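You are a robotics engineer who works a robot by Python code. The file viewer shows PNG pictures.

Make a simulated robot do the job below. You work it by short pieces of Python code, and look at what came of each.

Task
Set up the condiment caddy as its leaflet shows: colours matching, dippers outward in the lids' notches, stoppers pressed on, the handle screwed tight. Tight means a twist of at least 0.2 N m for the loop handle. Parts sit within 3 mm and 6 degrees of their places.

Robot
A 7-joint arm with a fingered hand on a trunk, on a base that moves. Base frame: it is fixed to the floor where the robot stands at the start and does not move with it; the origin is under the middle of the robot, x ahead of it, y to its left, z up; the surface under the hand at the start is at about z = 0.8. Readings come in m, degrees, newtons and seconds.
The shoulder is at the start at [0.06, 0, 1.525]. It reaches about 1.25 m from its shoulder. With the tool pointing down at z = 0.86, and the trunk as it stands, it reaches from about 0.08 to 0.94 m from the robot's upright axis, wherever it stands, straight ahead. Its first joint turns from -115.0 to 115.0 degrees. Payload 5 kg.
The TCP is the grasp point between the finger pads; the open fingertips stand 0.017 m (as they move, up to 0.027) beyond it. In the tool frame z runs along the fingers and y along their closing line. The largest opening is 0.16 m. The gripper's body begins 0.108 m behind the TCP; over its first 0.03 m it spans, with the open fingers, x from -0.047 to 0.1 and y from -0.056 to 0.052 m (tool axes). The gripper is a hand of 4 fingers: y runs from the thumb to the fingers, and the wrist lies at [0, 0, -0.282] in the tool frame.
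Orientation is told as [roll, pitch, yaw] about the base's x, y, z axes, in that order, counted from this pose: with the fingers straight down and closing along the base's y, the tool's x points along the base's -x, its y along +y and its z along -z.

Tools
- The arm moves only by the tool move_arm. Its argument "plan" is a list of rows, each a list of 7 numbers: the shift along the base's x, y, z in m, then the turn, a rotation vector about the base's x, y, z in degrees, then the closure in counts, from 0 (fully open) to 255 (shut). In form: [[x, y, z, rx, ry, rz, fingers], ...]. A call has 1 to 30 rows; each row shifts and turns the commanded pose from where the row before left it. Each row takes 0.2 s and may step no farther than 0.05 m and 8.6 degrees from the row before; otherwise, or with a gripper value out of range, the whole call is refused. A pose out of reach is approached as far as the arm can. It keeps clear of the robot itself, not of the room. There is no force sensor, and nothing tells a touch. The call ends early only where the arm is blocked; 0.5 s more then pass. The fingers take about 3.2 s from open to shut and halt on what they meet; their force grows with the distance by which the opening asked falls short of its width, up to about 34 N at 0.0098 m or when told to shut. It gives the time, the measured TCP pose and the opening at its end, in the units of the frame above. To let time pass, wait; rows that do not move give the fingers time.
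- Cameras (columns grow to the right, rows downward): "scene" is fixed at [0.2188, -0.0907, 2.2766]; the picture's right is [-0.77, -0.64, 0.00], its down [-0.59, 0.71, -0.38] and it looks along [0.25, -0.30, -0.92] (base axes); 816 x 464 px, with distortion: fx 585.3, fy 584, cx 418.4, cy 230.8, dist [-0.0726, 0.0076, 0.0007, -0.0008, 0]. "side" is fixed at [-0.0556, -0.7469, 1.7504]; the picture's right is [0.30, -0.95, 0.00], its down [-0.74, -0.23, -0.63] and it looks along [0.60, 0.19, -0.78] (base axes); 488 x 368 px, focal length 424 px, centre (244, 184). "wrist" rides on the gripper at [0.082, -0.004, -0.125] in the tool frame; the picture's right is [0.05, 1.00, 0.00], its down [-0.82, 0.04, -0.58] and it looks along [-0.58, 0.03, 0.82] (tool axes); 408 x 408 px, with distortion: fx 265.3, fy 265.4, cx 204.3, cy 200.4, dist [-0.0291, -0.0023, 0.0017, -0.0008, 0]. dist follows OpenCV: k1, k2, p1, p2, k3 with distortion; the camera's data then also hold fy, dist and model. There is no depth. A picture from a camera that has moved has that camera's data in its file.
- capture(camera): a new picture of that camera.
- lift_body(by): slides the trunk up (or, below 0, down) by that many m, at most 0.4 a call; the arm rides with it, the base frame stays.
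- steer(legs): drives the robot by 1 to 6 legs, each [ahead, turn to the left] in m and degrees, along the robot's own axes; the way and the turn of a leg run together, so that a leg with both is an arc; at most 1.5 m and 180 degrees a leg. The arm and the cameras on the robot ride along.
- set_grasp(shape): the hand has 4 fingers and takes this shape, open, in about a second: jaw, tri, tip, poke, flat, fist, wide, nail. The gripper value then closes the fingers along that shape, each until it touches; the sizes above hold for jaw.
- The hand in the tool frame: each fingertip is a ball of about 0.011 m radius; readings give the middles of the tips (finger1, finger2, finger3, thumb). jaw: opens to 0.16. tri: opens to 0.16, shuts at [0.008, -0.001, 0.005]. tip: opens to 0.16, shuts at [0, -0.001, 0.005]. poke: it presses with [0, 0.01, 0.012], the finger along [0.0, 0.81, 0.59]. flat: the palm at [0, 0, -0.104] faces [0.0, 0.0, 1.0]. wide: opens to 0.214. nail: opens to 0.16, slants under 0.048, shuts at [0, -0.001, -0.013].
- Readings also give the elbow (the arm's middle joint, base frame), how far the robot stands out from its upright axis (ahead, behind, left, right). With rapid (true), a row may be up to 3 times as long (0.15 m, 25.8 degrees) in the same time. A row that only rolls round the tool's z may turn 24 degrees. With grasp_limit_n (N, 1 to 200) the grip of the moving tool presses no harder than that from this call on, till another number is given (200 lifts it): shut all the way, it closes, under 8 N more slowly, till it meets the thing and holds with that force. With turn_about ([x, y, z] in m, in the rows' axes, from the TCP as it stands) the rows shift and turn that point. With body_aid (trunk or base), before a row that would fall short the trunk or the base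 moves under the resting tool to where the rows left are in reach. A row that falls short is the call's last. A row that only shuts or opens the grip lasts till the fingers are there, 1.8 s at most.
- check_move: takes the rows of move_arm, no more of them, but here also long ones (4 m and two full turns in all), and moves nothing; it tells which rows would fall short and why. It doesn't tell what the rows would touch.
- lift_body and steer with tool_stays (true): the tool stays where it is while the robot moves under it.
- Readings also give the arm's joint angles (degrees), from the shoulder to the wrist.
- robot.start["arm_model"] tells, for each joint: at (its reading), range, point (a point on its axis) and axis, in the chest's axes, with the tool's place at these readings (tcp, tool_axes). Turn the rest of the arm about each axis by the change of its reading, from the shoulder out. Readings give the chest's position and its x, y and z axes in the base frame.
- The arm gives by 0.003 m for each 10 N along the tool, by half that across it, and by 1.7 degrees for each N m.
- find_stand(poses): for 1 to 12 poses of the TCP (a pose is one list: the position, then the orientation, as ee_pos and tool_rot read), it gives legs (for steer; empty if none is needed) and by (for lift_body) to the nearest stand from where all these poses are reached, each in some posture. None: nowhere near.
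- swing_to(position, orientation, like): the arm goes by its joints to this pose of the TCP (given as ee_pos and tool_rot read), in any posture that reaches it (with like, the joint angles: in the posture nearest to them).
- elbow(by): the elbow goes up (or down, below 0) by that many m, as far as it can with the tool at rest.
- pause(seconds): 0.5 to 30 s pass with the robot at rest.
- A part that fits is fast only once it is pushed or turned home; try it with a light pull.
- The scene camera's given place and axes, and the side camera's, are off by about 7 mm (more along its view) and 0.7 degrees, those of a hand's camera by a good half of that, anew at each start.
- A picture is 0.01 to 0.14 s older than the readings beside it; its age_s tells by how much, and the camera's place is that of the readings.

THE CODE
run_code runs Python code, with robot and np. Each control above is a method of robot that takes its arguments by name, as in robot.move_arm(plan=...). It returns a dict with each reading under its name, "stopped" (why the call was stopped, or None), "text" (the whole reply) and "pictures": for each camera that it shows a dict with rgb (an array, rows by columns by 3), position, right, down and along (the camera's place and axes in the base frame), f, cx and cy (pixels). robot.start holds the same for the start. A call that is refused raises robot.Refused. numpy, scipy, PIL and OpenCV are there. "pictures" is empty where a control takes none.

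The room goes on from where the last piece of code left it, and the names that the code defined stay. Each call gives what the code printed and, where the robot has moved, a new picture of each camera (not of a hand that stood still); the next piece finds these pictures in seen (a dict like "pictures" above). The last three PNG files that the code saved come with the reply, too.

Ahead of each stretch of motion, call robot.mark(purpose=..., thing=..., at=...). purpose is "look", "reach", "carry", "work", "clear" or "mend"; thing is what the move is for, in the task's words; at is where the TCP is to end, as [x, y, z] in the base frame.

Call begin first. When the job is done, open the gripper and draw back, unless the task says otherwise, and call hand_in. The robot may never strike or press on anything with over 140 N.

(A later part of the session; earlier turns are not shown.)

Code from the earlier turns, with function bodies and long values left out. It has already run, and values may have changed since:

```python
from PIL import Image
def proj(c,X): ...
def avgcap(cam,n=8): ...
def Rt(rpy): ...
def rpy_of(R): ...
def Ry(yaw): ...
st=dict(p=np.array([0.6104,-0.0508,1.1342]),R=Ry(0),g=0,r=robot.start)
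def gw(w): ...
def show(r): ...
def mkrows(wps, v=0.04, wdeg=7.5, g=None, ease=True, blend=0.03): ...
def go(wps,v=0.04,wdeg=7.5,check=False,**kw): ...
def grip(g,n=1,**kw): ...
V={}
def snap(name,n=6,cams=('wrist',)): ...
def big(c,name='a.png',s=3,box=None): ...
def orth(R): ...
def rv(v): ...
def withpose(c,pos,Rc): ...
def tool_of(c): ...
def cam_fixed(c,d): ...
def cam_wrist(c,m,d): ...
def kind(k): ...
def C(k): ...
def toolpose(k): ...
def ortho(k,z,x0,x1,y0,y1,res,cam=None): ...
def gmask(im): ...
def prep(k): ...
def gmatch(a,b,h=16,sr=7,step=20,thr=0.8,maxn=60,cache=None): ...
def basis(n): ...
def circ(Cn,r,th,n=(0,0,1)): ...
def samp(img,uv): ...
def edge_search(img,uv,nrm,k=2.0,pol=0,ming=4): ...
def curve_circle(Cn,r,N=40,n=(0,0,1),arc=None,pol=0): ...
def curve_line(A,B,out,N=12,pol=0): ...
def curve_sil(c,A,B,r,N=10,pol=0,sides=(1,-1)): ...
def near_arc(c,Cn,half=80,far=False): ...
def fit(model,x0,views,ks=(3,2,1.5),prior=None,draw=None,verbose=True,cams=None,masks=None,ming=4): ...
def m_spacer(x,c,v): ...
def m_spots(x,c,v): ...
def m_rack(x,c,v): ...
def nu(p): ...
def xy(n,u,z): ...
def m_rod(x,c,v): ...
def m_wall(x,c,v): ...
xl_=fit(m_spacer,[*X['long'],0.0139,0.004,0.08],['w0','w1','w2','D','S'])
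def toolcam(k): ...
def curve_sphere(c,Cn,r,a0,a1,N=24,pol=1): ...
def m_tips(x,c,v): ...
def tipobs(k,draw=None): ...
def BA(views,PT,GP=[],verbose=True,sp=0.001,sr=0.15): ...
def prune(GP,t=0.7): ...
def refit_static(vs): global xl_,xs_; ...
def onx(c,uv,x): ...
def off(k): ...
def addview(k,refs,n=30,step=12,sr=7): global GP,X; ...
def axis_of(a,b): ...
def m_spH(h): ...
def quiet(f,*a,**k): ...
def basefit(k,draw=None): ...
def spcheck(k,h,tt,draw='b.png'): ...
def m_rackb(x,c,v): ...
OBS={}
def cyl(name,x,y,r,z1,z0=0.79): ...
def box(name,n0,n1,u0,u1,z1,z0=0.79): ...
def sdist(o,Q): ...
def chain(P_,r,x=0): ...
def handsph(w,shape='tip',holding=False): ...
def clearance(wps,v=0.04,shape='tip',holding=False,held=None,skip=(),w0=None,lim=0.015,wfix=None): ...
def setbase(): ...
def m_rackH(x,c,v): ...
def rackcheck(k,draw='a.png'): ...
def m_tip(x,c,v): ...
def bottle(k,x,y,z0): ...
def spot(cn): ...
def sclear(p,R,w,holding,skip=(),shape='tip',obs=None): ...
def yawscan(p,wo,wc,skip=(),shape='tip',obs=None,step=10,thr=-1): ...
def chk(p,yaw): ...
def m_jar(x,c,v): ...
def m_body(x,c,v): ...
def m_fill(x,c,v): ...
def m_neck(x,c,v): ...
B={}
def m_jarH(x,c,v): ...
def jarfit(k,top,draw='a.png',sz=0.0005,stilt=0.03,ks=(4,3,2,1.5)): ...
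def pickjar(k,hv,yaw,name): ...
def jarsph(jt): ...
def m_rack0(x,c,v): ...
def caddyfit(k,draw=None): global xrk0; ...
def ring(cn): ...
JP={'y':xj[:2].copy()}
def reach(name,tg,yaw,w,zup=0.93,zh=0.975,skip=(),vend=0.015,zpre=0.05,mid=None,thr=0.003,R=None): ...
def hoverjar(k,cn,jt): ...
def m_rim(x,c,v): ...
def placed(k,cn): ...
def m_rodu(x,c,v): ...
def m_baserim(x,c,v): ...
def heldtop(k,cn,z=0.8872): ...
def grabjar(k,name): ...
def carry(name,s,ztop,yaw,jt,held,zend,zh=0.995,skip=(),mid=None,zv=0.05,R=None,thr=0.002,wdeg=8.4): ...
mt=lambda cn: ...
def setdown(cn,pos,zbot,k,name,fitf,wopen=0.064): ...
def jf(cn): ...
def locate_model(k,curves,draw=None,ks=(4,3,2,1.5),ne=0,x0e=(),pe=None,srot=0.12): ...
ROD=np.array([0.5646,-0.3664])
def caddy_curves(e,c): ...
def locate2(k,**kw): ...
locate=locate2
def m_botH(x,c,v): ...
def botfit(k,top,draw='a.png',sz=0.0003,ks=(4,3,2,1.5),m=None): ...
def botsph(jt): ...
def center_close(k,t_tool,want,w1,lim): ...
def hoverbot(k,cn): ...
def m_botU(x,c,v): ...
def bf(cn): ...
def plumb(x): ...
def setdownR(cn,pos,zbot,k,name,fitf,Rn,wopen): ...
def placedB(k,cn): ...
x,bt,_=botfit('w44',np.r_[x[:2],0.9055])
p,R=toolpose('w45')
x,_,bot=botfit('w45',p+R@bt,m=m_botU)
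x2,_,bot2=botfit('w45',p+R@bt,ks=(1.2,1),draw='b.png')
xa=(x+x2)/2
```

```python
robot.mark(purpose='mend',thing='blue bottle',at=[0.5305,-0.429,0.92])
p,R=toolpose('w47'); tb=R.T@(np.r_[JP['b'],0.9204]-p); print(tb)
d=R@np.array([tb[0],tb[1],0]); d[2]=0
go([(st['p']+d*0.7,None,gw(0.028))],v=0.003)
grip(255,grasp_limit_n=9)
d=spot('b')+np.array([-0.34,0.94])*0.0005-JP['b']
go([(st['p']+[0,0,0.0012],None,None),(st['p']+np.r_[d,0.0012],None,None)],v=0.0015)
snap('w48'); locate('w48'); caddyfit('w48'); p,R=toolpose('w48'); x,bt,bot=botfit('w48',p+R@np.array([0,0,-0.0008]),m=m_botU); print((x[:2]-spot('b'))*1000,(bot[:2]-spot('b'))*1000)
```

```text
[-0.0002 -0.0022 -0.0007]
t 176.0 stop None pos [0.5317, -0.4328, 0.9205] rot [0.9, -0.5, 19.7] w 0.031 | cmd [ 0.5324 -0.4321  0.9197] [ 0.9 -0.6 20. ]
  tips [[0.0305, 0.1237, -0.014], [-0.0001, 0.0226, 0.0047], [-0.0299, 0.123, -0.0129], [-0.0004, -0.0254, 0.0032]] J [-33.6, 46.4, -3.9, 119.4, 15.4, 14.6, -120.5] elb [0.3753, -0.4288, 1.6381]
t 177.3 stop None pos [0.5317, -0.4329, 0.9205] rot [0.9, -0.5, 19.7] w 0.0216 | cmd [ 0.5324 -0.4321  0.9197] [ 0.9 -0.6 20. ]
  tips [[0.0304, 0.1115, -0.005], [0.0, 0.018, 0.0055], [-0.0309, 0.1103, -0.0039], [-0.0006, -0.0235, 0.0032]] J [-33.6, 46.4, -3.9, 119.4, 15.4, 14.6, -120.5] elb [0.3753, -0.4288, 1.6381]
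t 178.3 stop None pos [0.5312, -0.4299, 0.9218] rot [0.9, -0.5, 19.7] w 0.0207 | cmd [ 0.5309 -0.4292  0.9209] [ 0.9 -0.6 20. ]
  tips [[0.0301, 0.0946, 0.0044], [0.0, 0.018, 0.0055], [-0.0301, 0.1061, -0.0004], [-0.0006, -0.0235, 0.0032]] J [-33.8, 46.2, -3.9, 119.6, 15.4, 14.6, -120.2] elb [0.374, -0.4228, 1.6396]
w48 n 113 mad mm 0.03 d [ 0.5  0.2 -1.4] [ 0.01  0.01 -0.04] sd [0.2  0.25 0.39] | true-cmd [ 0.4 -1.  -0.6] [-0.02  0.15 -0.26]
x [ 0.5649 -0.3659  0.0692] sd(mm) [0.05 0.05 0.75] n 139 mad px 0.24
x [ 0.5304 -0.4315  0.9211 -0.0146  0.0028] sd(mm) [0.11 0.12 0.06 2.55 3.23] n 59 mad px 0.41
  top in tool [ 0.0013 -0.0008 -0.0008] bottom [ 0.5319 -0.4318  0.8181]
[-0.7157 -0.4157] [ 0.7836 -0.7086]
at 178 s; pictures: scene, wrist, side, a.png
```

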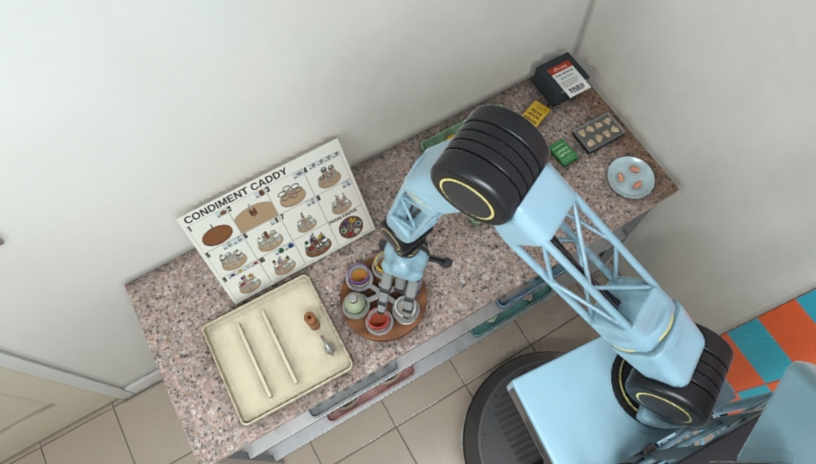

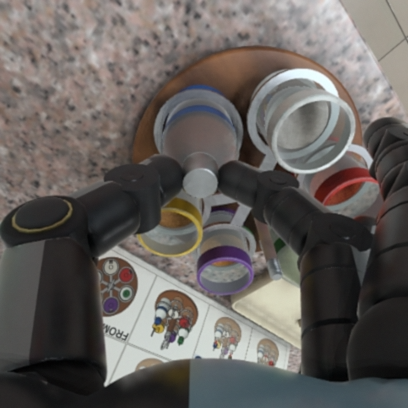

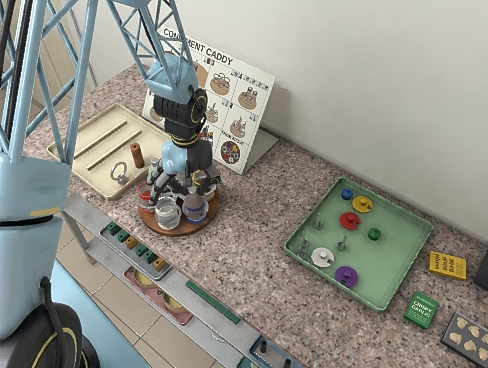

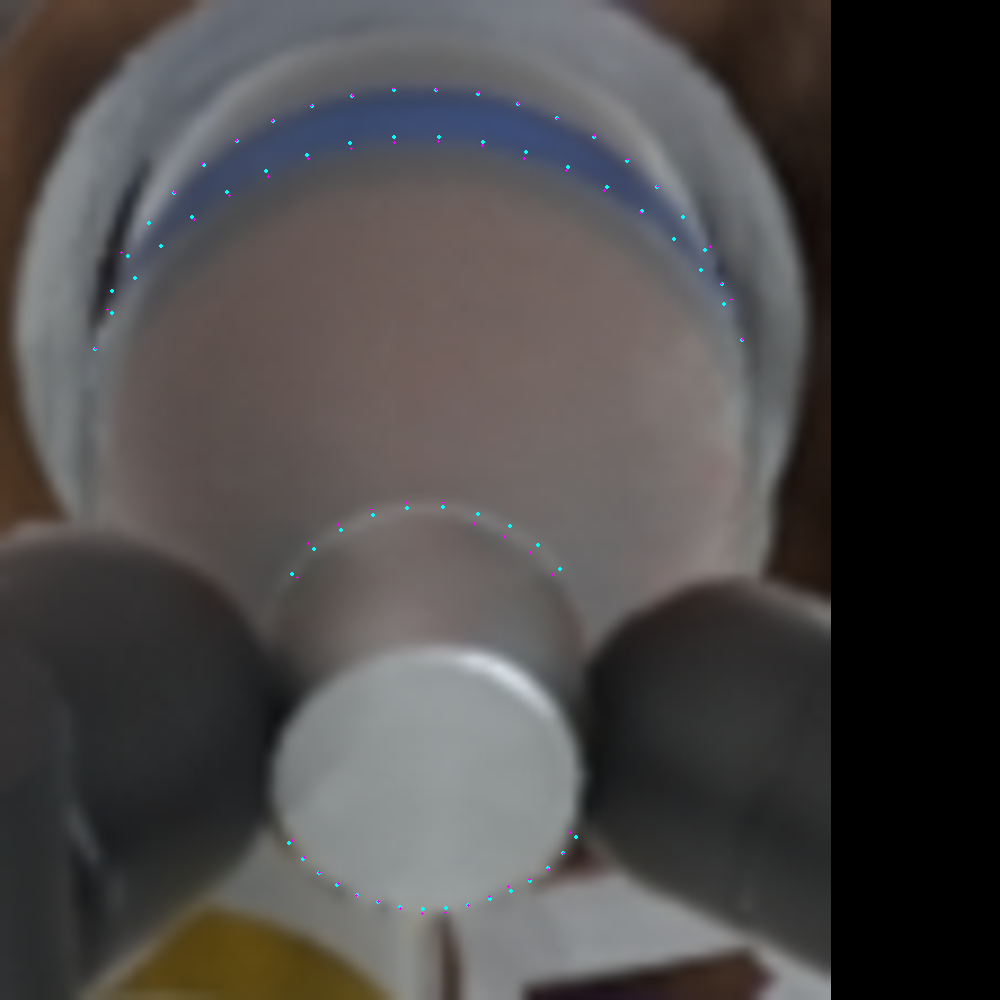

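```python
go([(st['p']+[-0.0003,0.0007,-0.001],None,None)],v=0.002)
robot.mark(purpose='clear',thing='blue bottle',at=[0.5305,-0.429,0.985])
def release(w):
    grip(255,n=2,grasp_limit_n=2); return grip(gw(w))
release(0.036)
placedB('w49','b')
```

```text
t 178.9 stop None pos [0.5314, -0.4291, 0.9202] rot [0.9, -0.5, 19.7] w 0.021 | cmd [ 0.5306 -0.4285  0.9199] [ 0.9 -0.6 20. ]
  tips [[0.0301, 0.0946, 0.0044], [0.0, 0.018, 0.0055], [-0.0301, 0.1061, -0.0004], [-0.0006, -0.0235, 0.0032]] J [-34.0, 46.3, -3.9, 119.5, 15.4, 14.6, -120.1] elb [0.372, -0.424, 1.6389]
t 179.7 stop None pos [0.5313, -0.4292, 0.9204] rot [0.9, -0.5, 19.7] w 0.021 | cmd [ 0.5306 -0.4285  0.9199] [ 0.9 -0.6 20. ]
  tips [[0.03, 0.1019, -0.0004], [0.0001, 0.0182, 0.006], [-0.0304, 0.1119, -0.0041], [-0.0004, -0.0232, 0.004]] J [-34.0, 46.2, -3.9, 119.5, 15.4, 14.6, -120.1] elb [0.372, -0.424, 1.6389]
t 181.2 stop None pos [0.5313, -0.429, 0.92] rot [0.9, -0.5, 19.7] w 0.0369 | cmd [ 0.5306 -0.4285  0.9199] [ 0.9 -0.6 20. ]
  tips [[0.0296, 0.1228, -0.0149], [-0.0003, 0.0275, 0.0062], [-0.0293, 0.1218, -0.0125], [-0.0001, -0.0309, 0.0038]] J [-33.9, 46.3, -3.9, 119.5, 15.4, 14.6, -120.1] elb [0.372, -0.424, 1.6389]
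w49 n 110 mad mm 0.04 d [ 0.5 -0.6 -0.8] [-0.01  0.02 -0.06] sd [0.2  0.25 0.4 ] | true-cmd [1.  0.  0.1] [-0.04  0.13 -0.26]
x [ 0.5648 -0.366   0.0694] sd(mm) [0.05 0.05 0.69] n 139 mad px 0.24
x [ 0.5312 -0.4315  0.9203] sd(mm) [0.05 0.07 0.1 ] n 61 mad px 0.27
top-spot [ 0.0784 -0.4402]
at 181 s; pictures: scene, wrist, side, a.png
```

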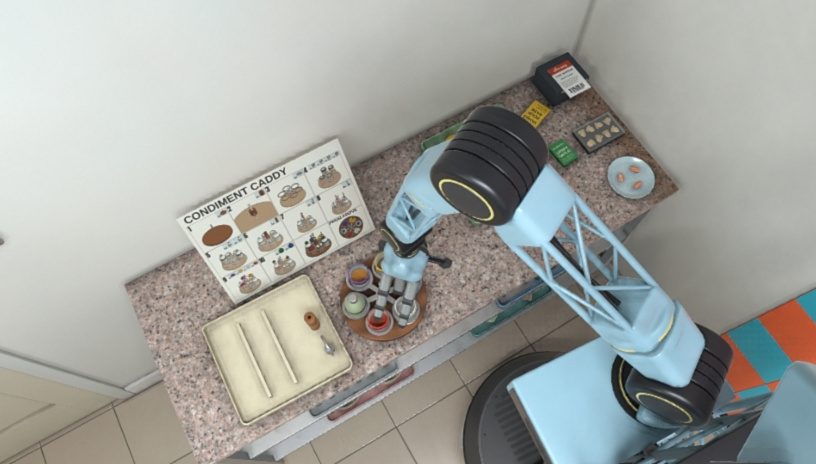

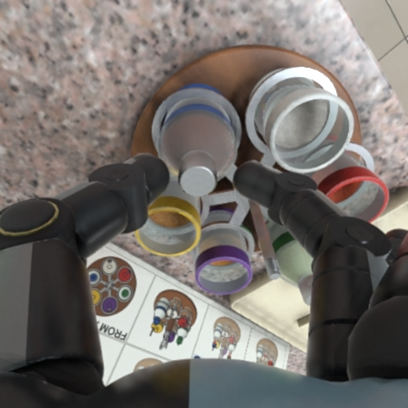

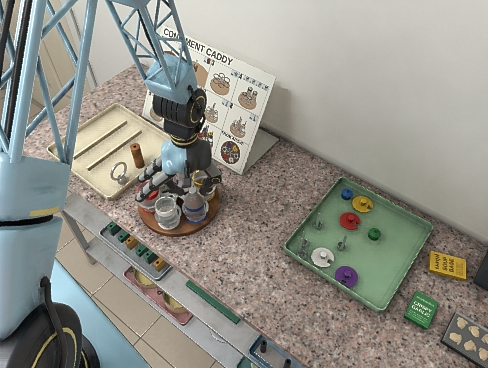

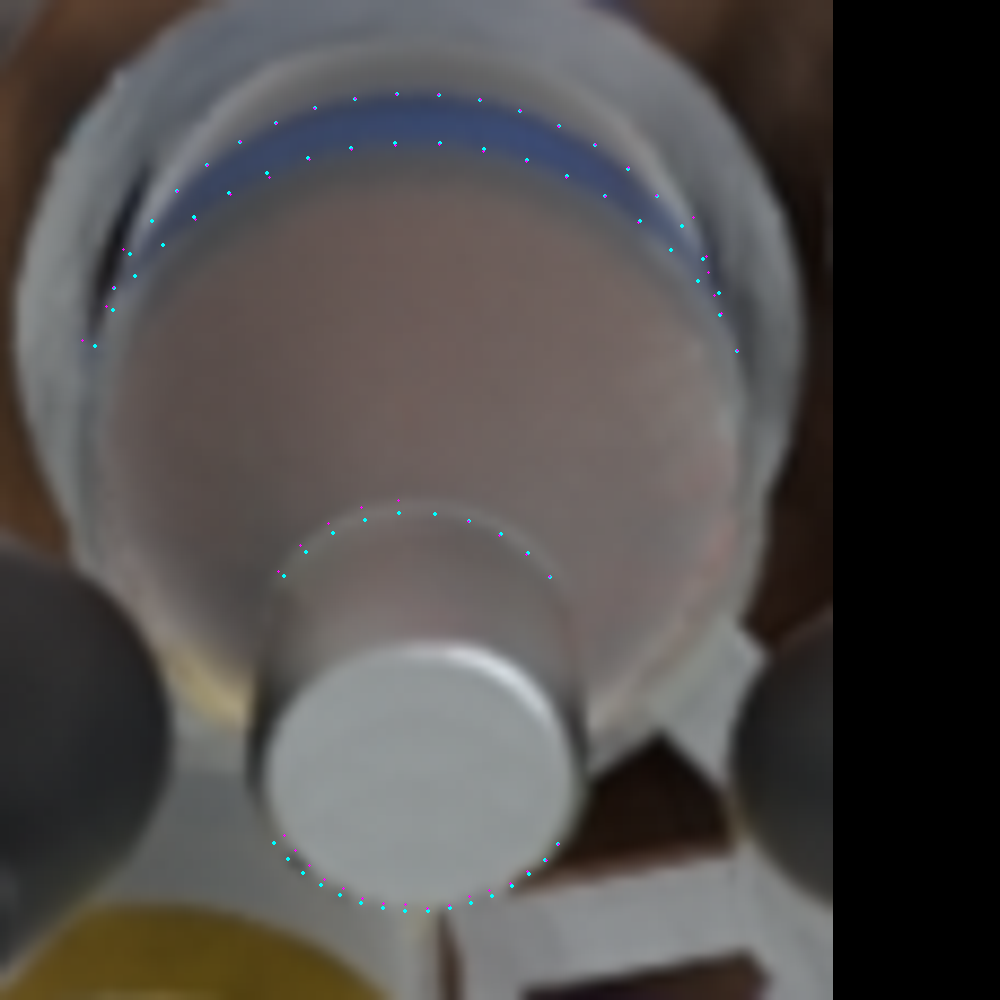

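```python
tiles=[]
for k in ['w0','w1','w2','w5','w13','w37','w35','w40','w42']:
    uv=proj(C(k),[[0.585,-0.175,0.835]])[0]; d=np.linalg.norm(C(k)['position']-[0.585,-0.175,0.835]); h=int(265*0.06/d)
    bx=(int(uv[0]-h),int(uv[1]-h),int(uv[0]+h),int(uv[1]+h)); print(k,bx,500/(2*h))
    tiles.append(np.array(Image.fromarray(V[k]['rgb']).crop(bx).resize((500,500),Image.LANCZOS)))
Image.fromarray(np.vstack([np.hstack(tiles[i:i+3]) for i in (0,3,6)])).save('a.png')
O=dict(OBS)
print('pick'); yawscan([*xl_[:2],0.8795],0.044,0.026,['long'],obs=O,thr=0.008)
O.pop('long');O.pop('rod')
print('place'); yawscan([*ROD,0.926],0.04,0.026,obs=O,thr=0.008);
```

```text
w0 (81, 21, 151, 91) 7.142857142857143
w1 (186, -46, 286, 53) 5.0
w2 (319, -81, 487, 86) 2.9761904761904763
w5 (367, 22, 461, 116) 5.319148936170213
w13 (366, -7, 468, 94) 4.901960784313726
w37 (88, 219, 202, 333) 4.385964912280702
w35 (99, 194, 205, 300) 4.716981132075472
w40 (10, -9, 126, 106) 4.310344827586207
w42 (-28, -14, 103, 117) 3.787878787878788
pick
-160:11 -150:11 -70:12 -60:18 -50:24 -40:25 -30:24 -20:27 -10:33 0:32 10:23 20:10
place
-290:23 -280:23 -270:24 -260:23 -250:23 -240:12 -210:12 -200:8 -170:17 -160:23 -150:24 -140:23 -130:23 -120:23 -110:23 -100:23 -90:23 -80:23 -70:23 -60:13 -30:11 -20:8 10:15 20:23 30:24 40:23 50:23 60:23
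at 181 s; pictures: a.png
```

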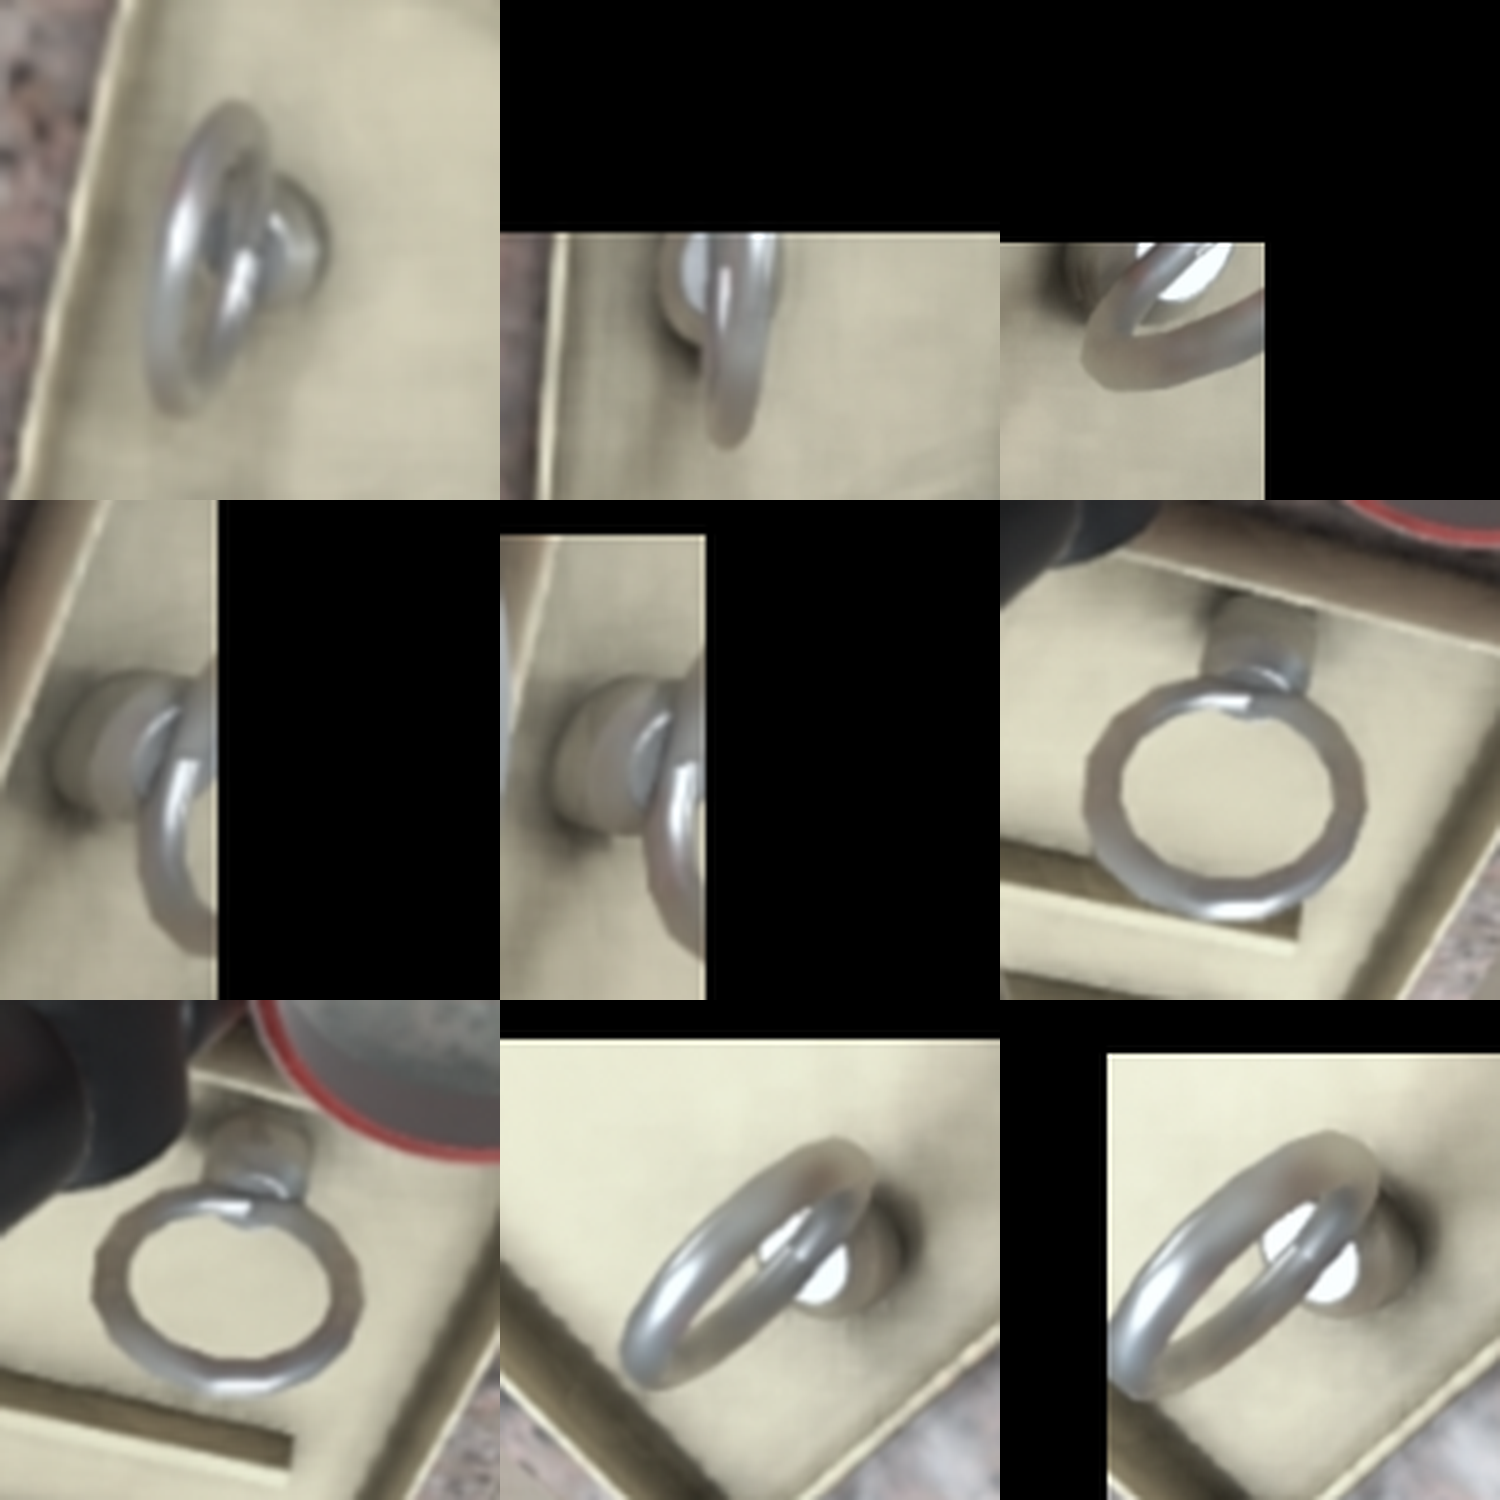

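```python
def m_spL(h):
    def m(x,c,v):
        top=np.array(x[:3]); n=axis_of(x[3],x[4]); bot=top-n*h
        return [curve_circle(top,0.01395,24,n=n,arc=near_arc(c,top,65,True)),curve_circle(top,0.0044,24,n=n,pol=1),curve_circle(bot,0.01395,20,n=n,arc=near_arc(c,bot,75)),curve_circle(top,0.01395,12,n=n,arc=near_arc(c,top,60))]+curve_sil(c,top-n*0.028,bot,0.01395,16)
    return m
def longfit(k,top,draw='a.png',sz=0.0003,ks=(4,3,2,1.5),h=0.0795):
    x=fit(m_spL(h),[*top,0,0],[k],ks=ks,draw=draw,ming=2,prior=lambda x:[(x[2]-top[2])/sz*5]); p,R=toolpose(k)
    bot=x[:3]-axis_of(x[3],x[4])*h; print('  top in tool',R.T@(x[:3]-p),'bottom',bot); return x,R.T@(x[:3]-p),bot
if reach('long spacer',np.r_[xl_[:2],0.8796],0,0.042,zup=0.965,zh=0.985,skip=['long','bb3','bb2'],zpre=0.05):
    snap('w50'); locate('w50'); x,lt,_=longfit('w50',xl_[:3])
```

```text
rows 15 clear: {}
t 184.5 stop None pos [0.6582, -0.2021, 0.8801] rot [-0.1, 0.3, -0.1] w 0.0431 | cmd [ 0.6582 -0.2021  0.8796] [0. 0. 0.]
  tips [[0.0295, 0.1242, -0.0141], [-0.0005, 0.0306, 0.0068], [-0.0297, 0.1222, -0.0124], [-0.0005, -0.0338, 0.0039]] J [-58.4, 61.0, -14.3, 89.5, 23.5, 32.7, -85.5] elb [0.3812, -0.2393, 1.5286]
w50 n 11 mad mm 0.1 d [ 0.4 -0.4  0. ] [-0.04 -0.03  0.03] sd [0.26 0.41 0.45] | true-cmd [ 0.1  0.5 -0.3] [-0.1   0.21 -0.  ]
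x [ 0.6582 -0.2024  0.8826 -0.0032  0.0003] sd(mm) [0.05 0.04 0.06 1.1  0.94] n 112 mad px 0.13
  top in tool [ 0.0001 -0.0008 -0.0033] bottom [ 0.6584 -0.2024  0.8031]
at 185 s; pictures: scene, wrist, side, a.png
```

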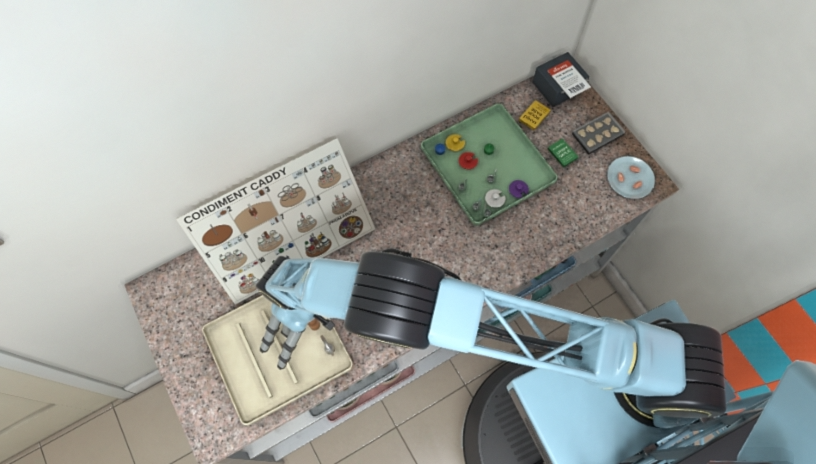

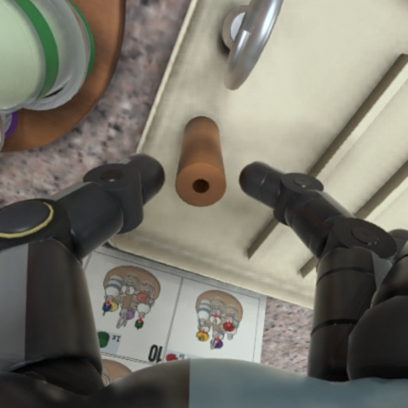

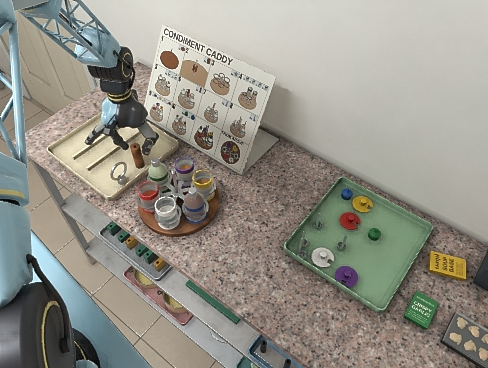

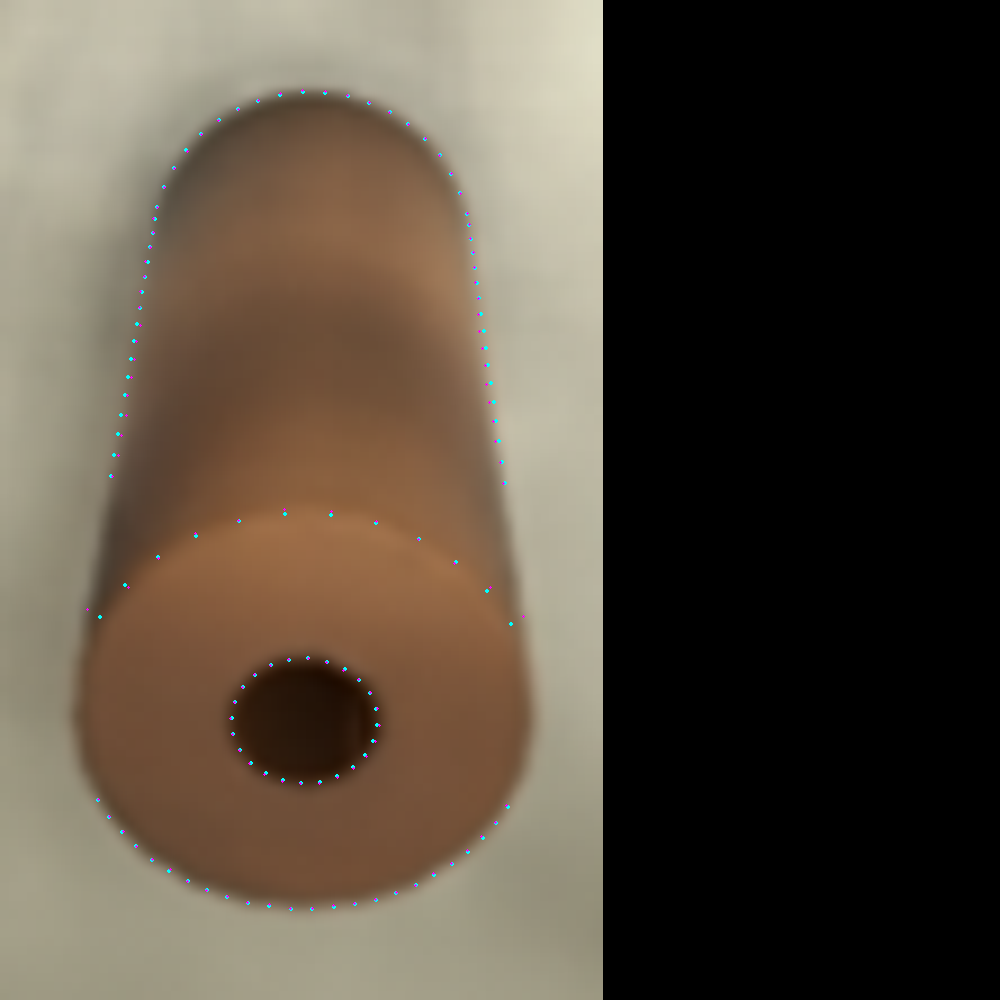

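```python
grip(255,grasp_limit_n=12)
snap('w51'); locate('w51'); x,lt,_=longfit('w51',xl_[:3])
held=np.array([[lt[0],lt[1],lt[2]+z,0.014] for z in (0.02,0.04,0.0655)])
if carry('long spacer',ROD,0.947+0.0795,25,lt,held,0.926,zh=1.04,zv=0.025,skip=['long','rod']):
    snap('w52',n=8,cams=('wrist','side')); locate('w52'); p,R=toolpose('w52'); x,lt2,bot=longfit('w52',p+R@lt); big(V['w52'],'b.png'); print((bot[:2]-ROD)*1000)
```

```text
t 186.2 stop None pos [0.6574, -0.2016, 0.8815] rot [-0.1, 0.2, -0.1] w 0.0245 | cmd [ 0.6582 -0.2021  0.8796] [0. 0. 0.]
  tips [[0.03, 0.113, -0.0059], [0.0, 0.0214, 0.0047], [-0.0305, 0.1113, -0.0045], [-0.0006, -0.0231, 0.0041]] J [-58.3, 60.9, -14.2, 89.6, 23.5, 32.6, -85.5] elb [0.3794, -0.2428, 1.5305]
w51 n 11 mad mm 0.07 d [ 0.6 -0.1  0.3] [-0.05  0.01 -0.01] sd [0.21 0.44 0.56] | true-cmd [0.3 0.7 0.6] [-0.04  0.16 -0.05]
x [ 0.659  -0.2006  0.8826  0.0026  0.0154] sd(mm) [0.06 0.04 0.06 1.18 0.96] n 112 mad px 0.12
  top in tool [-0.0006  0.0009 -0.0025] bottom [ 0.6588 -0.2018  0.8031]
rows 13 clear: {}
t 189.1 stop None pos [0.5657, -0.3692, 1.0242] rot [0.1, 0.0, 24.8] w 0.0233 | cmd [ 0.5645 -0.3674  1.024 ] [ 0.  0. 25.]
  tips [[0.0294, 0.0957, 0.0057], [0.0007, 0.0211, 0.0062], [-0.0305, 0.094, 0.0051], [0.0001, -0.0237, 0.0028]] J [-45.5, 37.7, -10.9, 115.4, 14.4, 28.1, -117.4] elb [0.3133, -0.3685, 1.6958]
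w52 n 153 mad mm 0.06 d [ 0.2 -0.3  0.6] [ 0.02  0.01 -0.07] sd [0.14 0.17 0.19] | true-cmd [ 0.  -1.7 -0.2] [ 0.12  0.   -0.2 ]
x [ 0.5645 -0.3679  1.0263 -0.013   0.0307] sd(mm) [0.05 0.05 0.06 1.15 1.19] n 108 mad px 0.14
  top in tool [-0.0005  0.0011 -0.0025] bottom [ 0.5656 -0.3703  0.9468]
[ 0.9731 -3.9349]
at 189 s; pictures: scene, wrist, side, a.png, b.png
```

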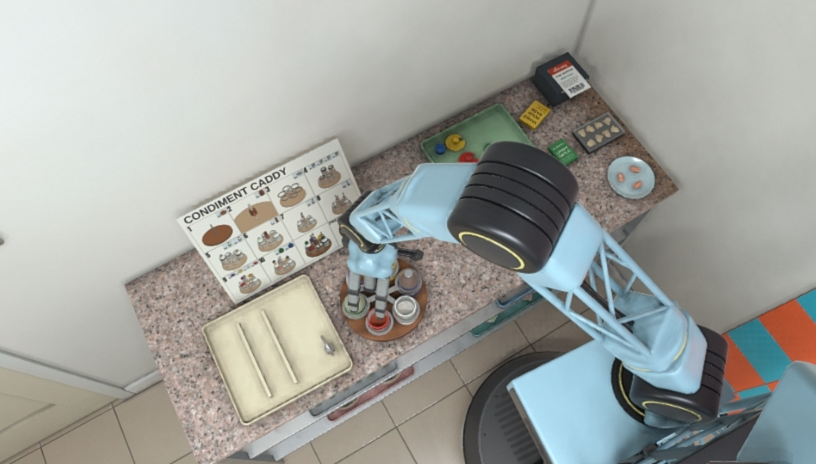

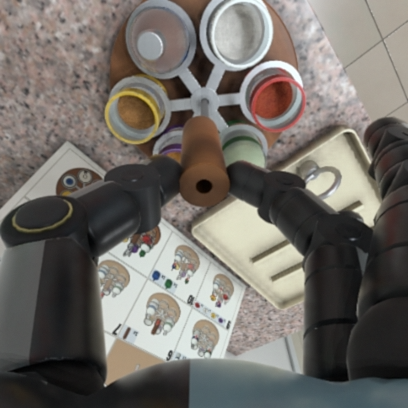

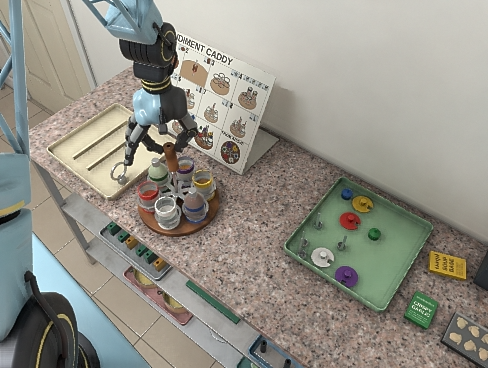

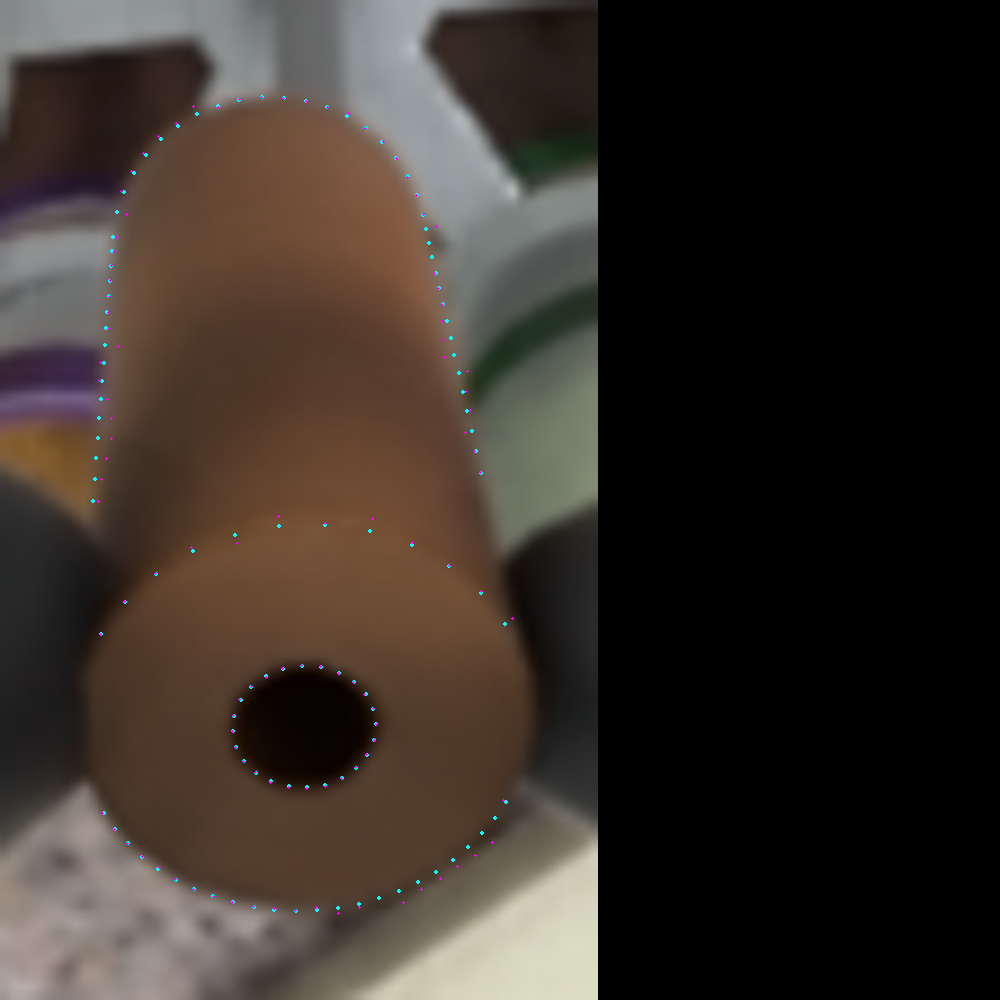

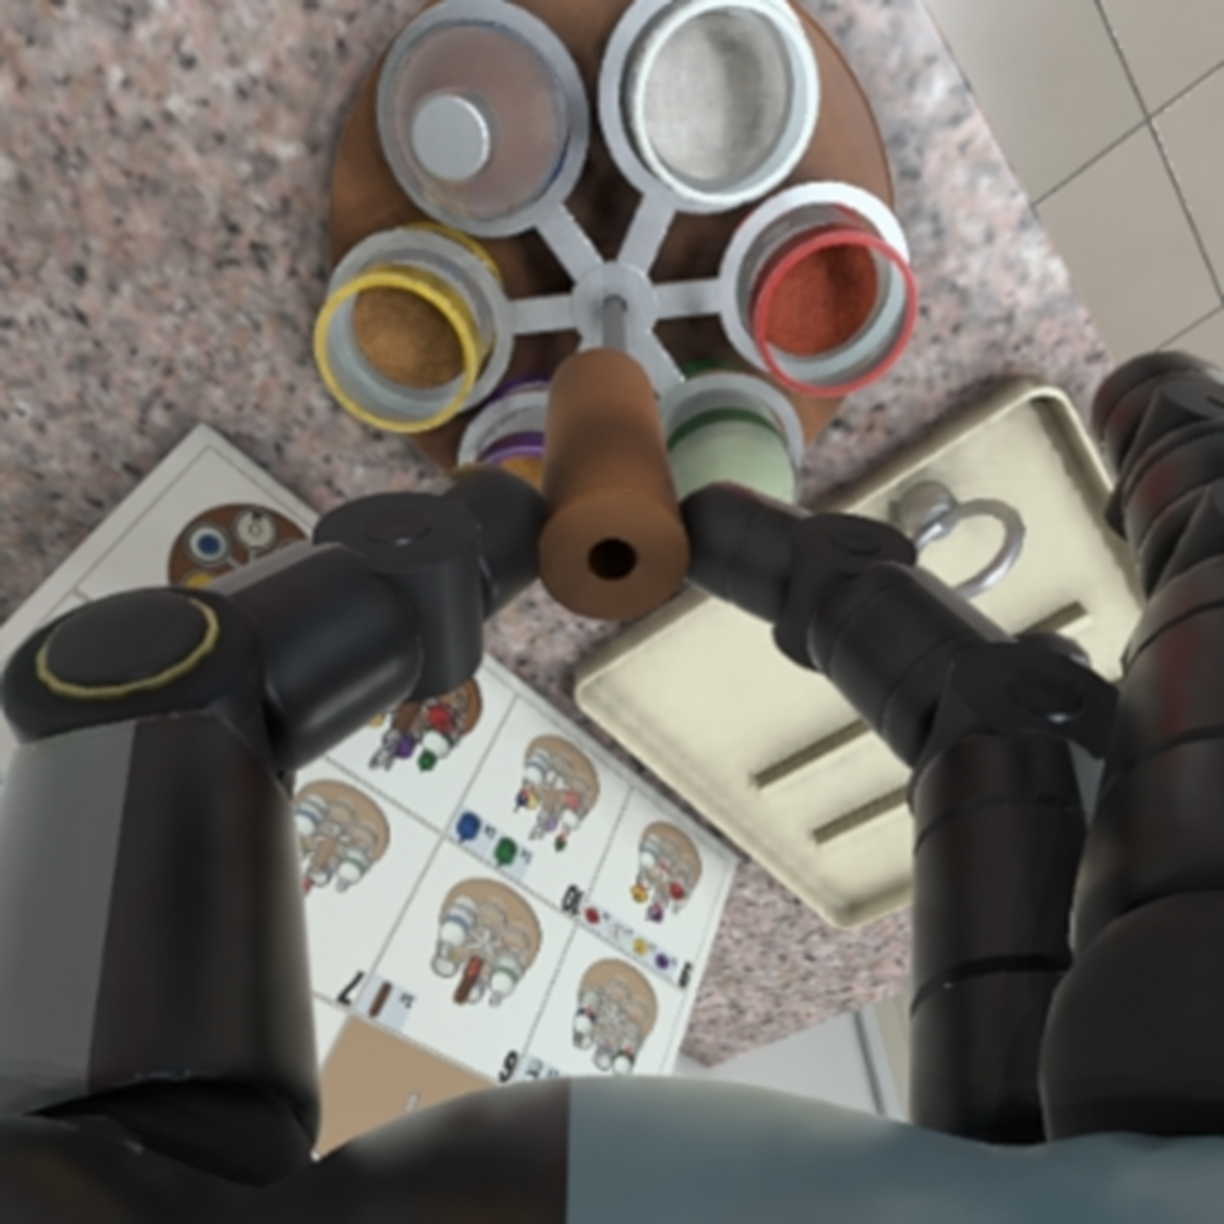

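```python
def audit(k,which='ypwrgb',lid=False):
    for cn in which:
        if cn in 'ypwr': x=quiet(fit,lambda x,c,v:m_rim([x[0],x[1],0.8872],c,v),JP[cn],k,ks=(2.5,2,1.5),ming=2)
        else: x=quiet(fit,lambda x,c,v:m_botU([x[0],x[1],0.9204,0,0],c,v),JP[cn],k,ks=(2.5,2,1.5),ming=2)
        print(cn,'to spot',((x-spot(cn))*1000).round(1),'to ring',((x-ring(cn))*1000).round(1),'was',((JP[cn]-spot(cn))*1000).round(1))
caddyfit('w52'); audit(['w52'],'ywrb')
fit(m_rodu,ROD,['w52','w52_side'],ks=(2,1.5),ming=2)
d=ROD-x[:2]
go([(st['p']+np.r_[d,-0.0035],plumb(x),None)],v=0.002,wdeg=0.7)
snap('w53',n=8); locate('w53'); p,R=toolpose('w53'); x,lt2,bot=longfit('w53',p+R@lt); print((bot[:2]-ROD)*1000)
```

```text
x [ 0.5649 -0.3658  0.0684] sd(mm) [0.05 0.05 0.71] n 146 mad px 0.17
y to spot [0.3 0.4] to ring [-1.3 -1.1] was [0.5 0.7]
w to spot [ 0.  -0.4] to ring [-0.3  0.9] was [0.2 0.1]
r to spot [-0.4 -0.7] to ring [ 1.  -0.1] was [-0.1 -0.8]
b to spot [-0.6  0.9] to ring [-2.3  1.2] was [ 0.1 -0.4]
x [ 0.567 -0.365] sd(mm) [1.22 0.69] n 56 mad px 0.17
t 190.3 stop None pos [0.5645, -0.3658, 1.0192] rot [2.1, 0.1, 24.7] w 0.0233 | cmd [ 0.5645 -0.3659  1.0205] [ 1.9 -0.1 25. ]
  tips [[0.0294, 0.0957, 0.0057], [0.0007, 0.0211, 0.0062], [-0.0305, 0.094, 0.0051], [0.0001, -0.0237, 0.0028]] J [-43.3, 38.2, -8.9, 114.8, 15.6, 28.8, -118.9] elb [0.3168, -0.3801, 1.6906]
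w53 n 137 mad mm 0.07 d [ 0.6 -0.3  0.6] [-0.13 -0.03  0.01] sd [0.13 0.2  0.21] | true-cmd [ 0.7 -0.1 -0.9] [ 0.05  0.18 -0.33]
x [ 0.5653 -0.3649  1.0221  0.0024 -0.0002] sd(mm) [0.05 0.04 0.06 1.1  0.97] n 112 mad px 0.1
  top in tool [-0.0006  0.0011 -0.0025] bottom [ 0.5651 -0.3648  0.9426]
[0.5281 1.567 ]
at 190 s; pictures: scene, wrist, side, a.png
```

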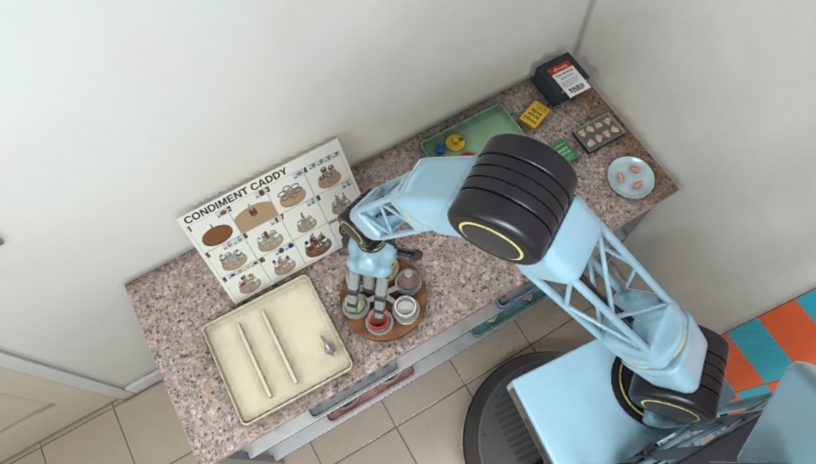

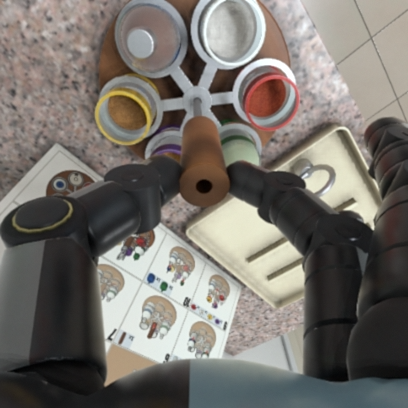

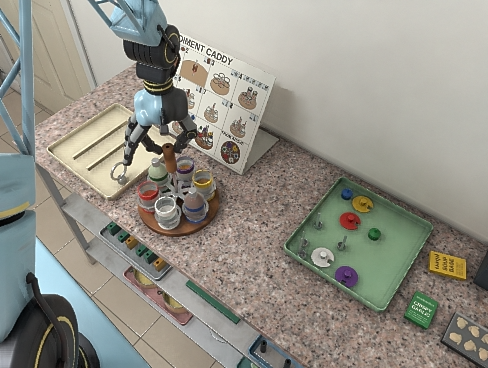

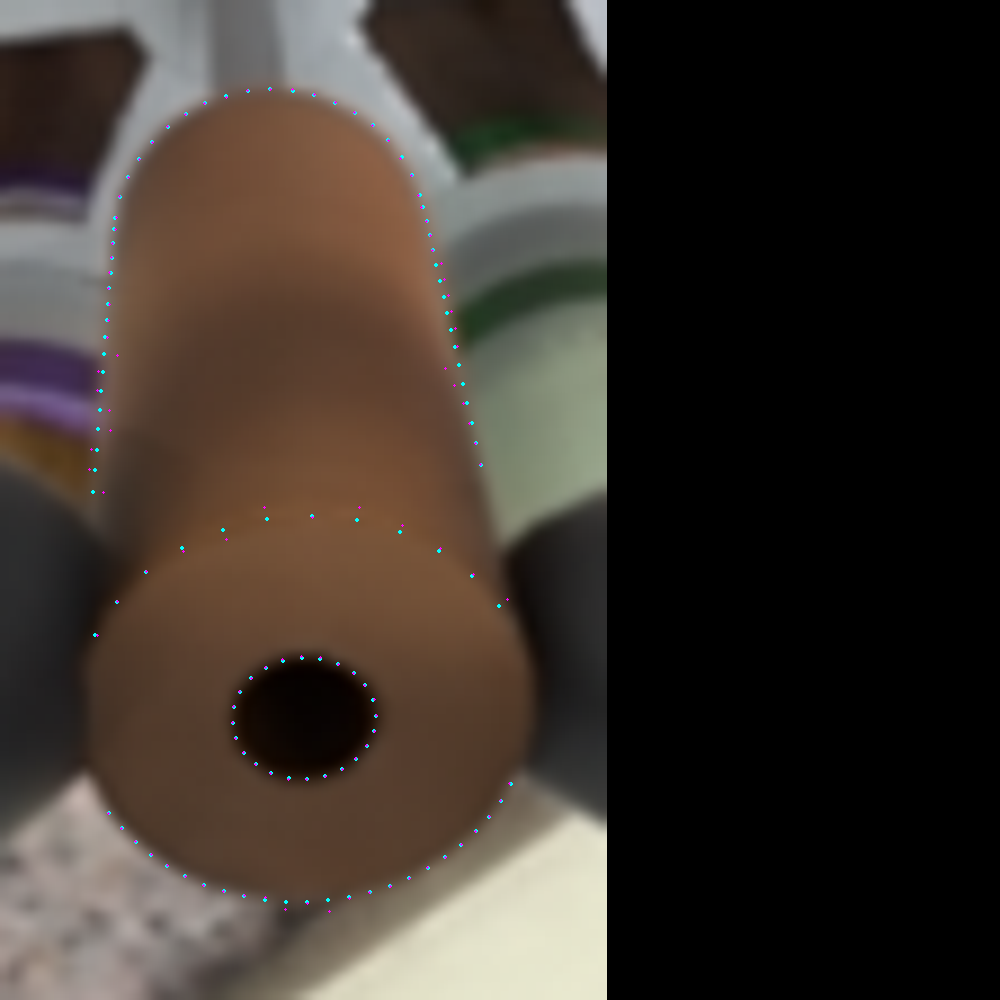

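```python
go([(st['p']+np.r_[(ROD-bot[:2])*0.9,-0.0005],None,None)],v=0.002)
snap('w54',n=8); locate('w54'); p,R=toolpose('w54'); x,lt2,bot=longfit('w54',p+R@lt); e=bot[:2]-ROD; print(e*1000)
if np.linalg.norm(e)<0.0009:
    go([(st['p']+np.r_[-e*0.7,-0.001],None,None),(st['p']+np.r_[-e*0.7,-0.013],None,None)],v=[0.002,0.0035])
    snap('w55'); locate('w55'); p,R=toolpose('w55'); x,lt2,bot=longfit('w55',p+R@lt,sz=0.005); print((bot[:2]-ROD)*1000)
```

```text
t 190.8 stop None pos [0.5639, -0.3692, 1.0198] rot [2.1, 0.0, 24.7] w 0.0233 | cmd [ 0.564  -0.3673  1.02  ] [ 1.9 -0.1 25. ]
  tips [[0.0294, 0.0957, 0.0057], [0.0007, 0.0211, 0.0062], [-0.0305, 0.094, 0.0051], [0.0001, -0.0237, 0.0028]] J [-43.1, 38.2, -8.9, 114.9, 15.6, 28.7, -119.0] elb [0.3141, -0.3822, 1.6926]
w54 n 138 mad mm 0.07 d [ 0.2 -0.6 -0. ] [-0.01  0.05 -0.07] sd [0.13 0.19 0.21] | true-cmd [ 1.  -0.2 -0.6] [ 0.08  0.16 -0.32]
x [ 0.5651 -0.3664  1.0219  0.0021 -0.0008] sd(mm) [0.05 0.04 0.06 1.11 1.07] n 107 mad px 0.12
  top in tool [-0.0006  0.0011 -0.0025] bottom [ 0.565  -0.3663  0.9424]
[0.352  0.0519]
t 192.0 stop None pos [0.563, -0.3676, 1.007] rot [2.1, 0.1, 24.7] w 0.0236 | cmd [ 0.5638 -0.3674  1.007 ] [ 1.9 -0.1 25. ]
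  tips [[0.0294, 0.0957, 0.0057], [-0.0003, 0.0215, 0.0056], [-0.0305, 0.094, 0.0051], [0.0001, -0.0237, 0.0028]] J [-42.8, 39.4, -8.3, 114.8, 15.7, 27.5, -119.1] elb [0.3229, -0.3812, 1.6831]
w55 n 130 mad mm 0.08 d [-0.1  0.5 -0.9] [ 0.03  0.04 -0.08] sd [0.13 0.19 0.22] | true-cmd [ 0.5  0.8 -0.2] [ 0.06  0.22 -0.31]
x [ 0.5643 -0.3654  1.0093 -0.0091  0.0005] sd(mm) [0.17 0.1  0.28 1.56 1.24] n 108 mad px 0.14
  top in tool [-0.0005  0.0012 -0.0024] bottom [ 0.565  -0.3654  0.9298]
[0.3829 1.0026]
at 192 s; pictures: scene, wrist, side, a.png
```

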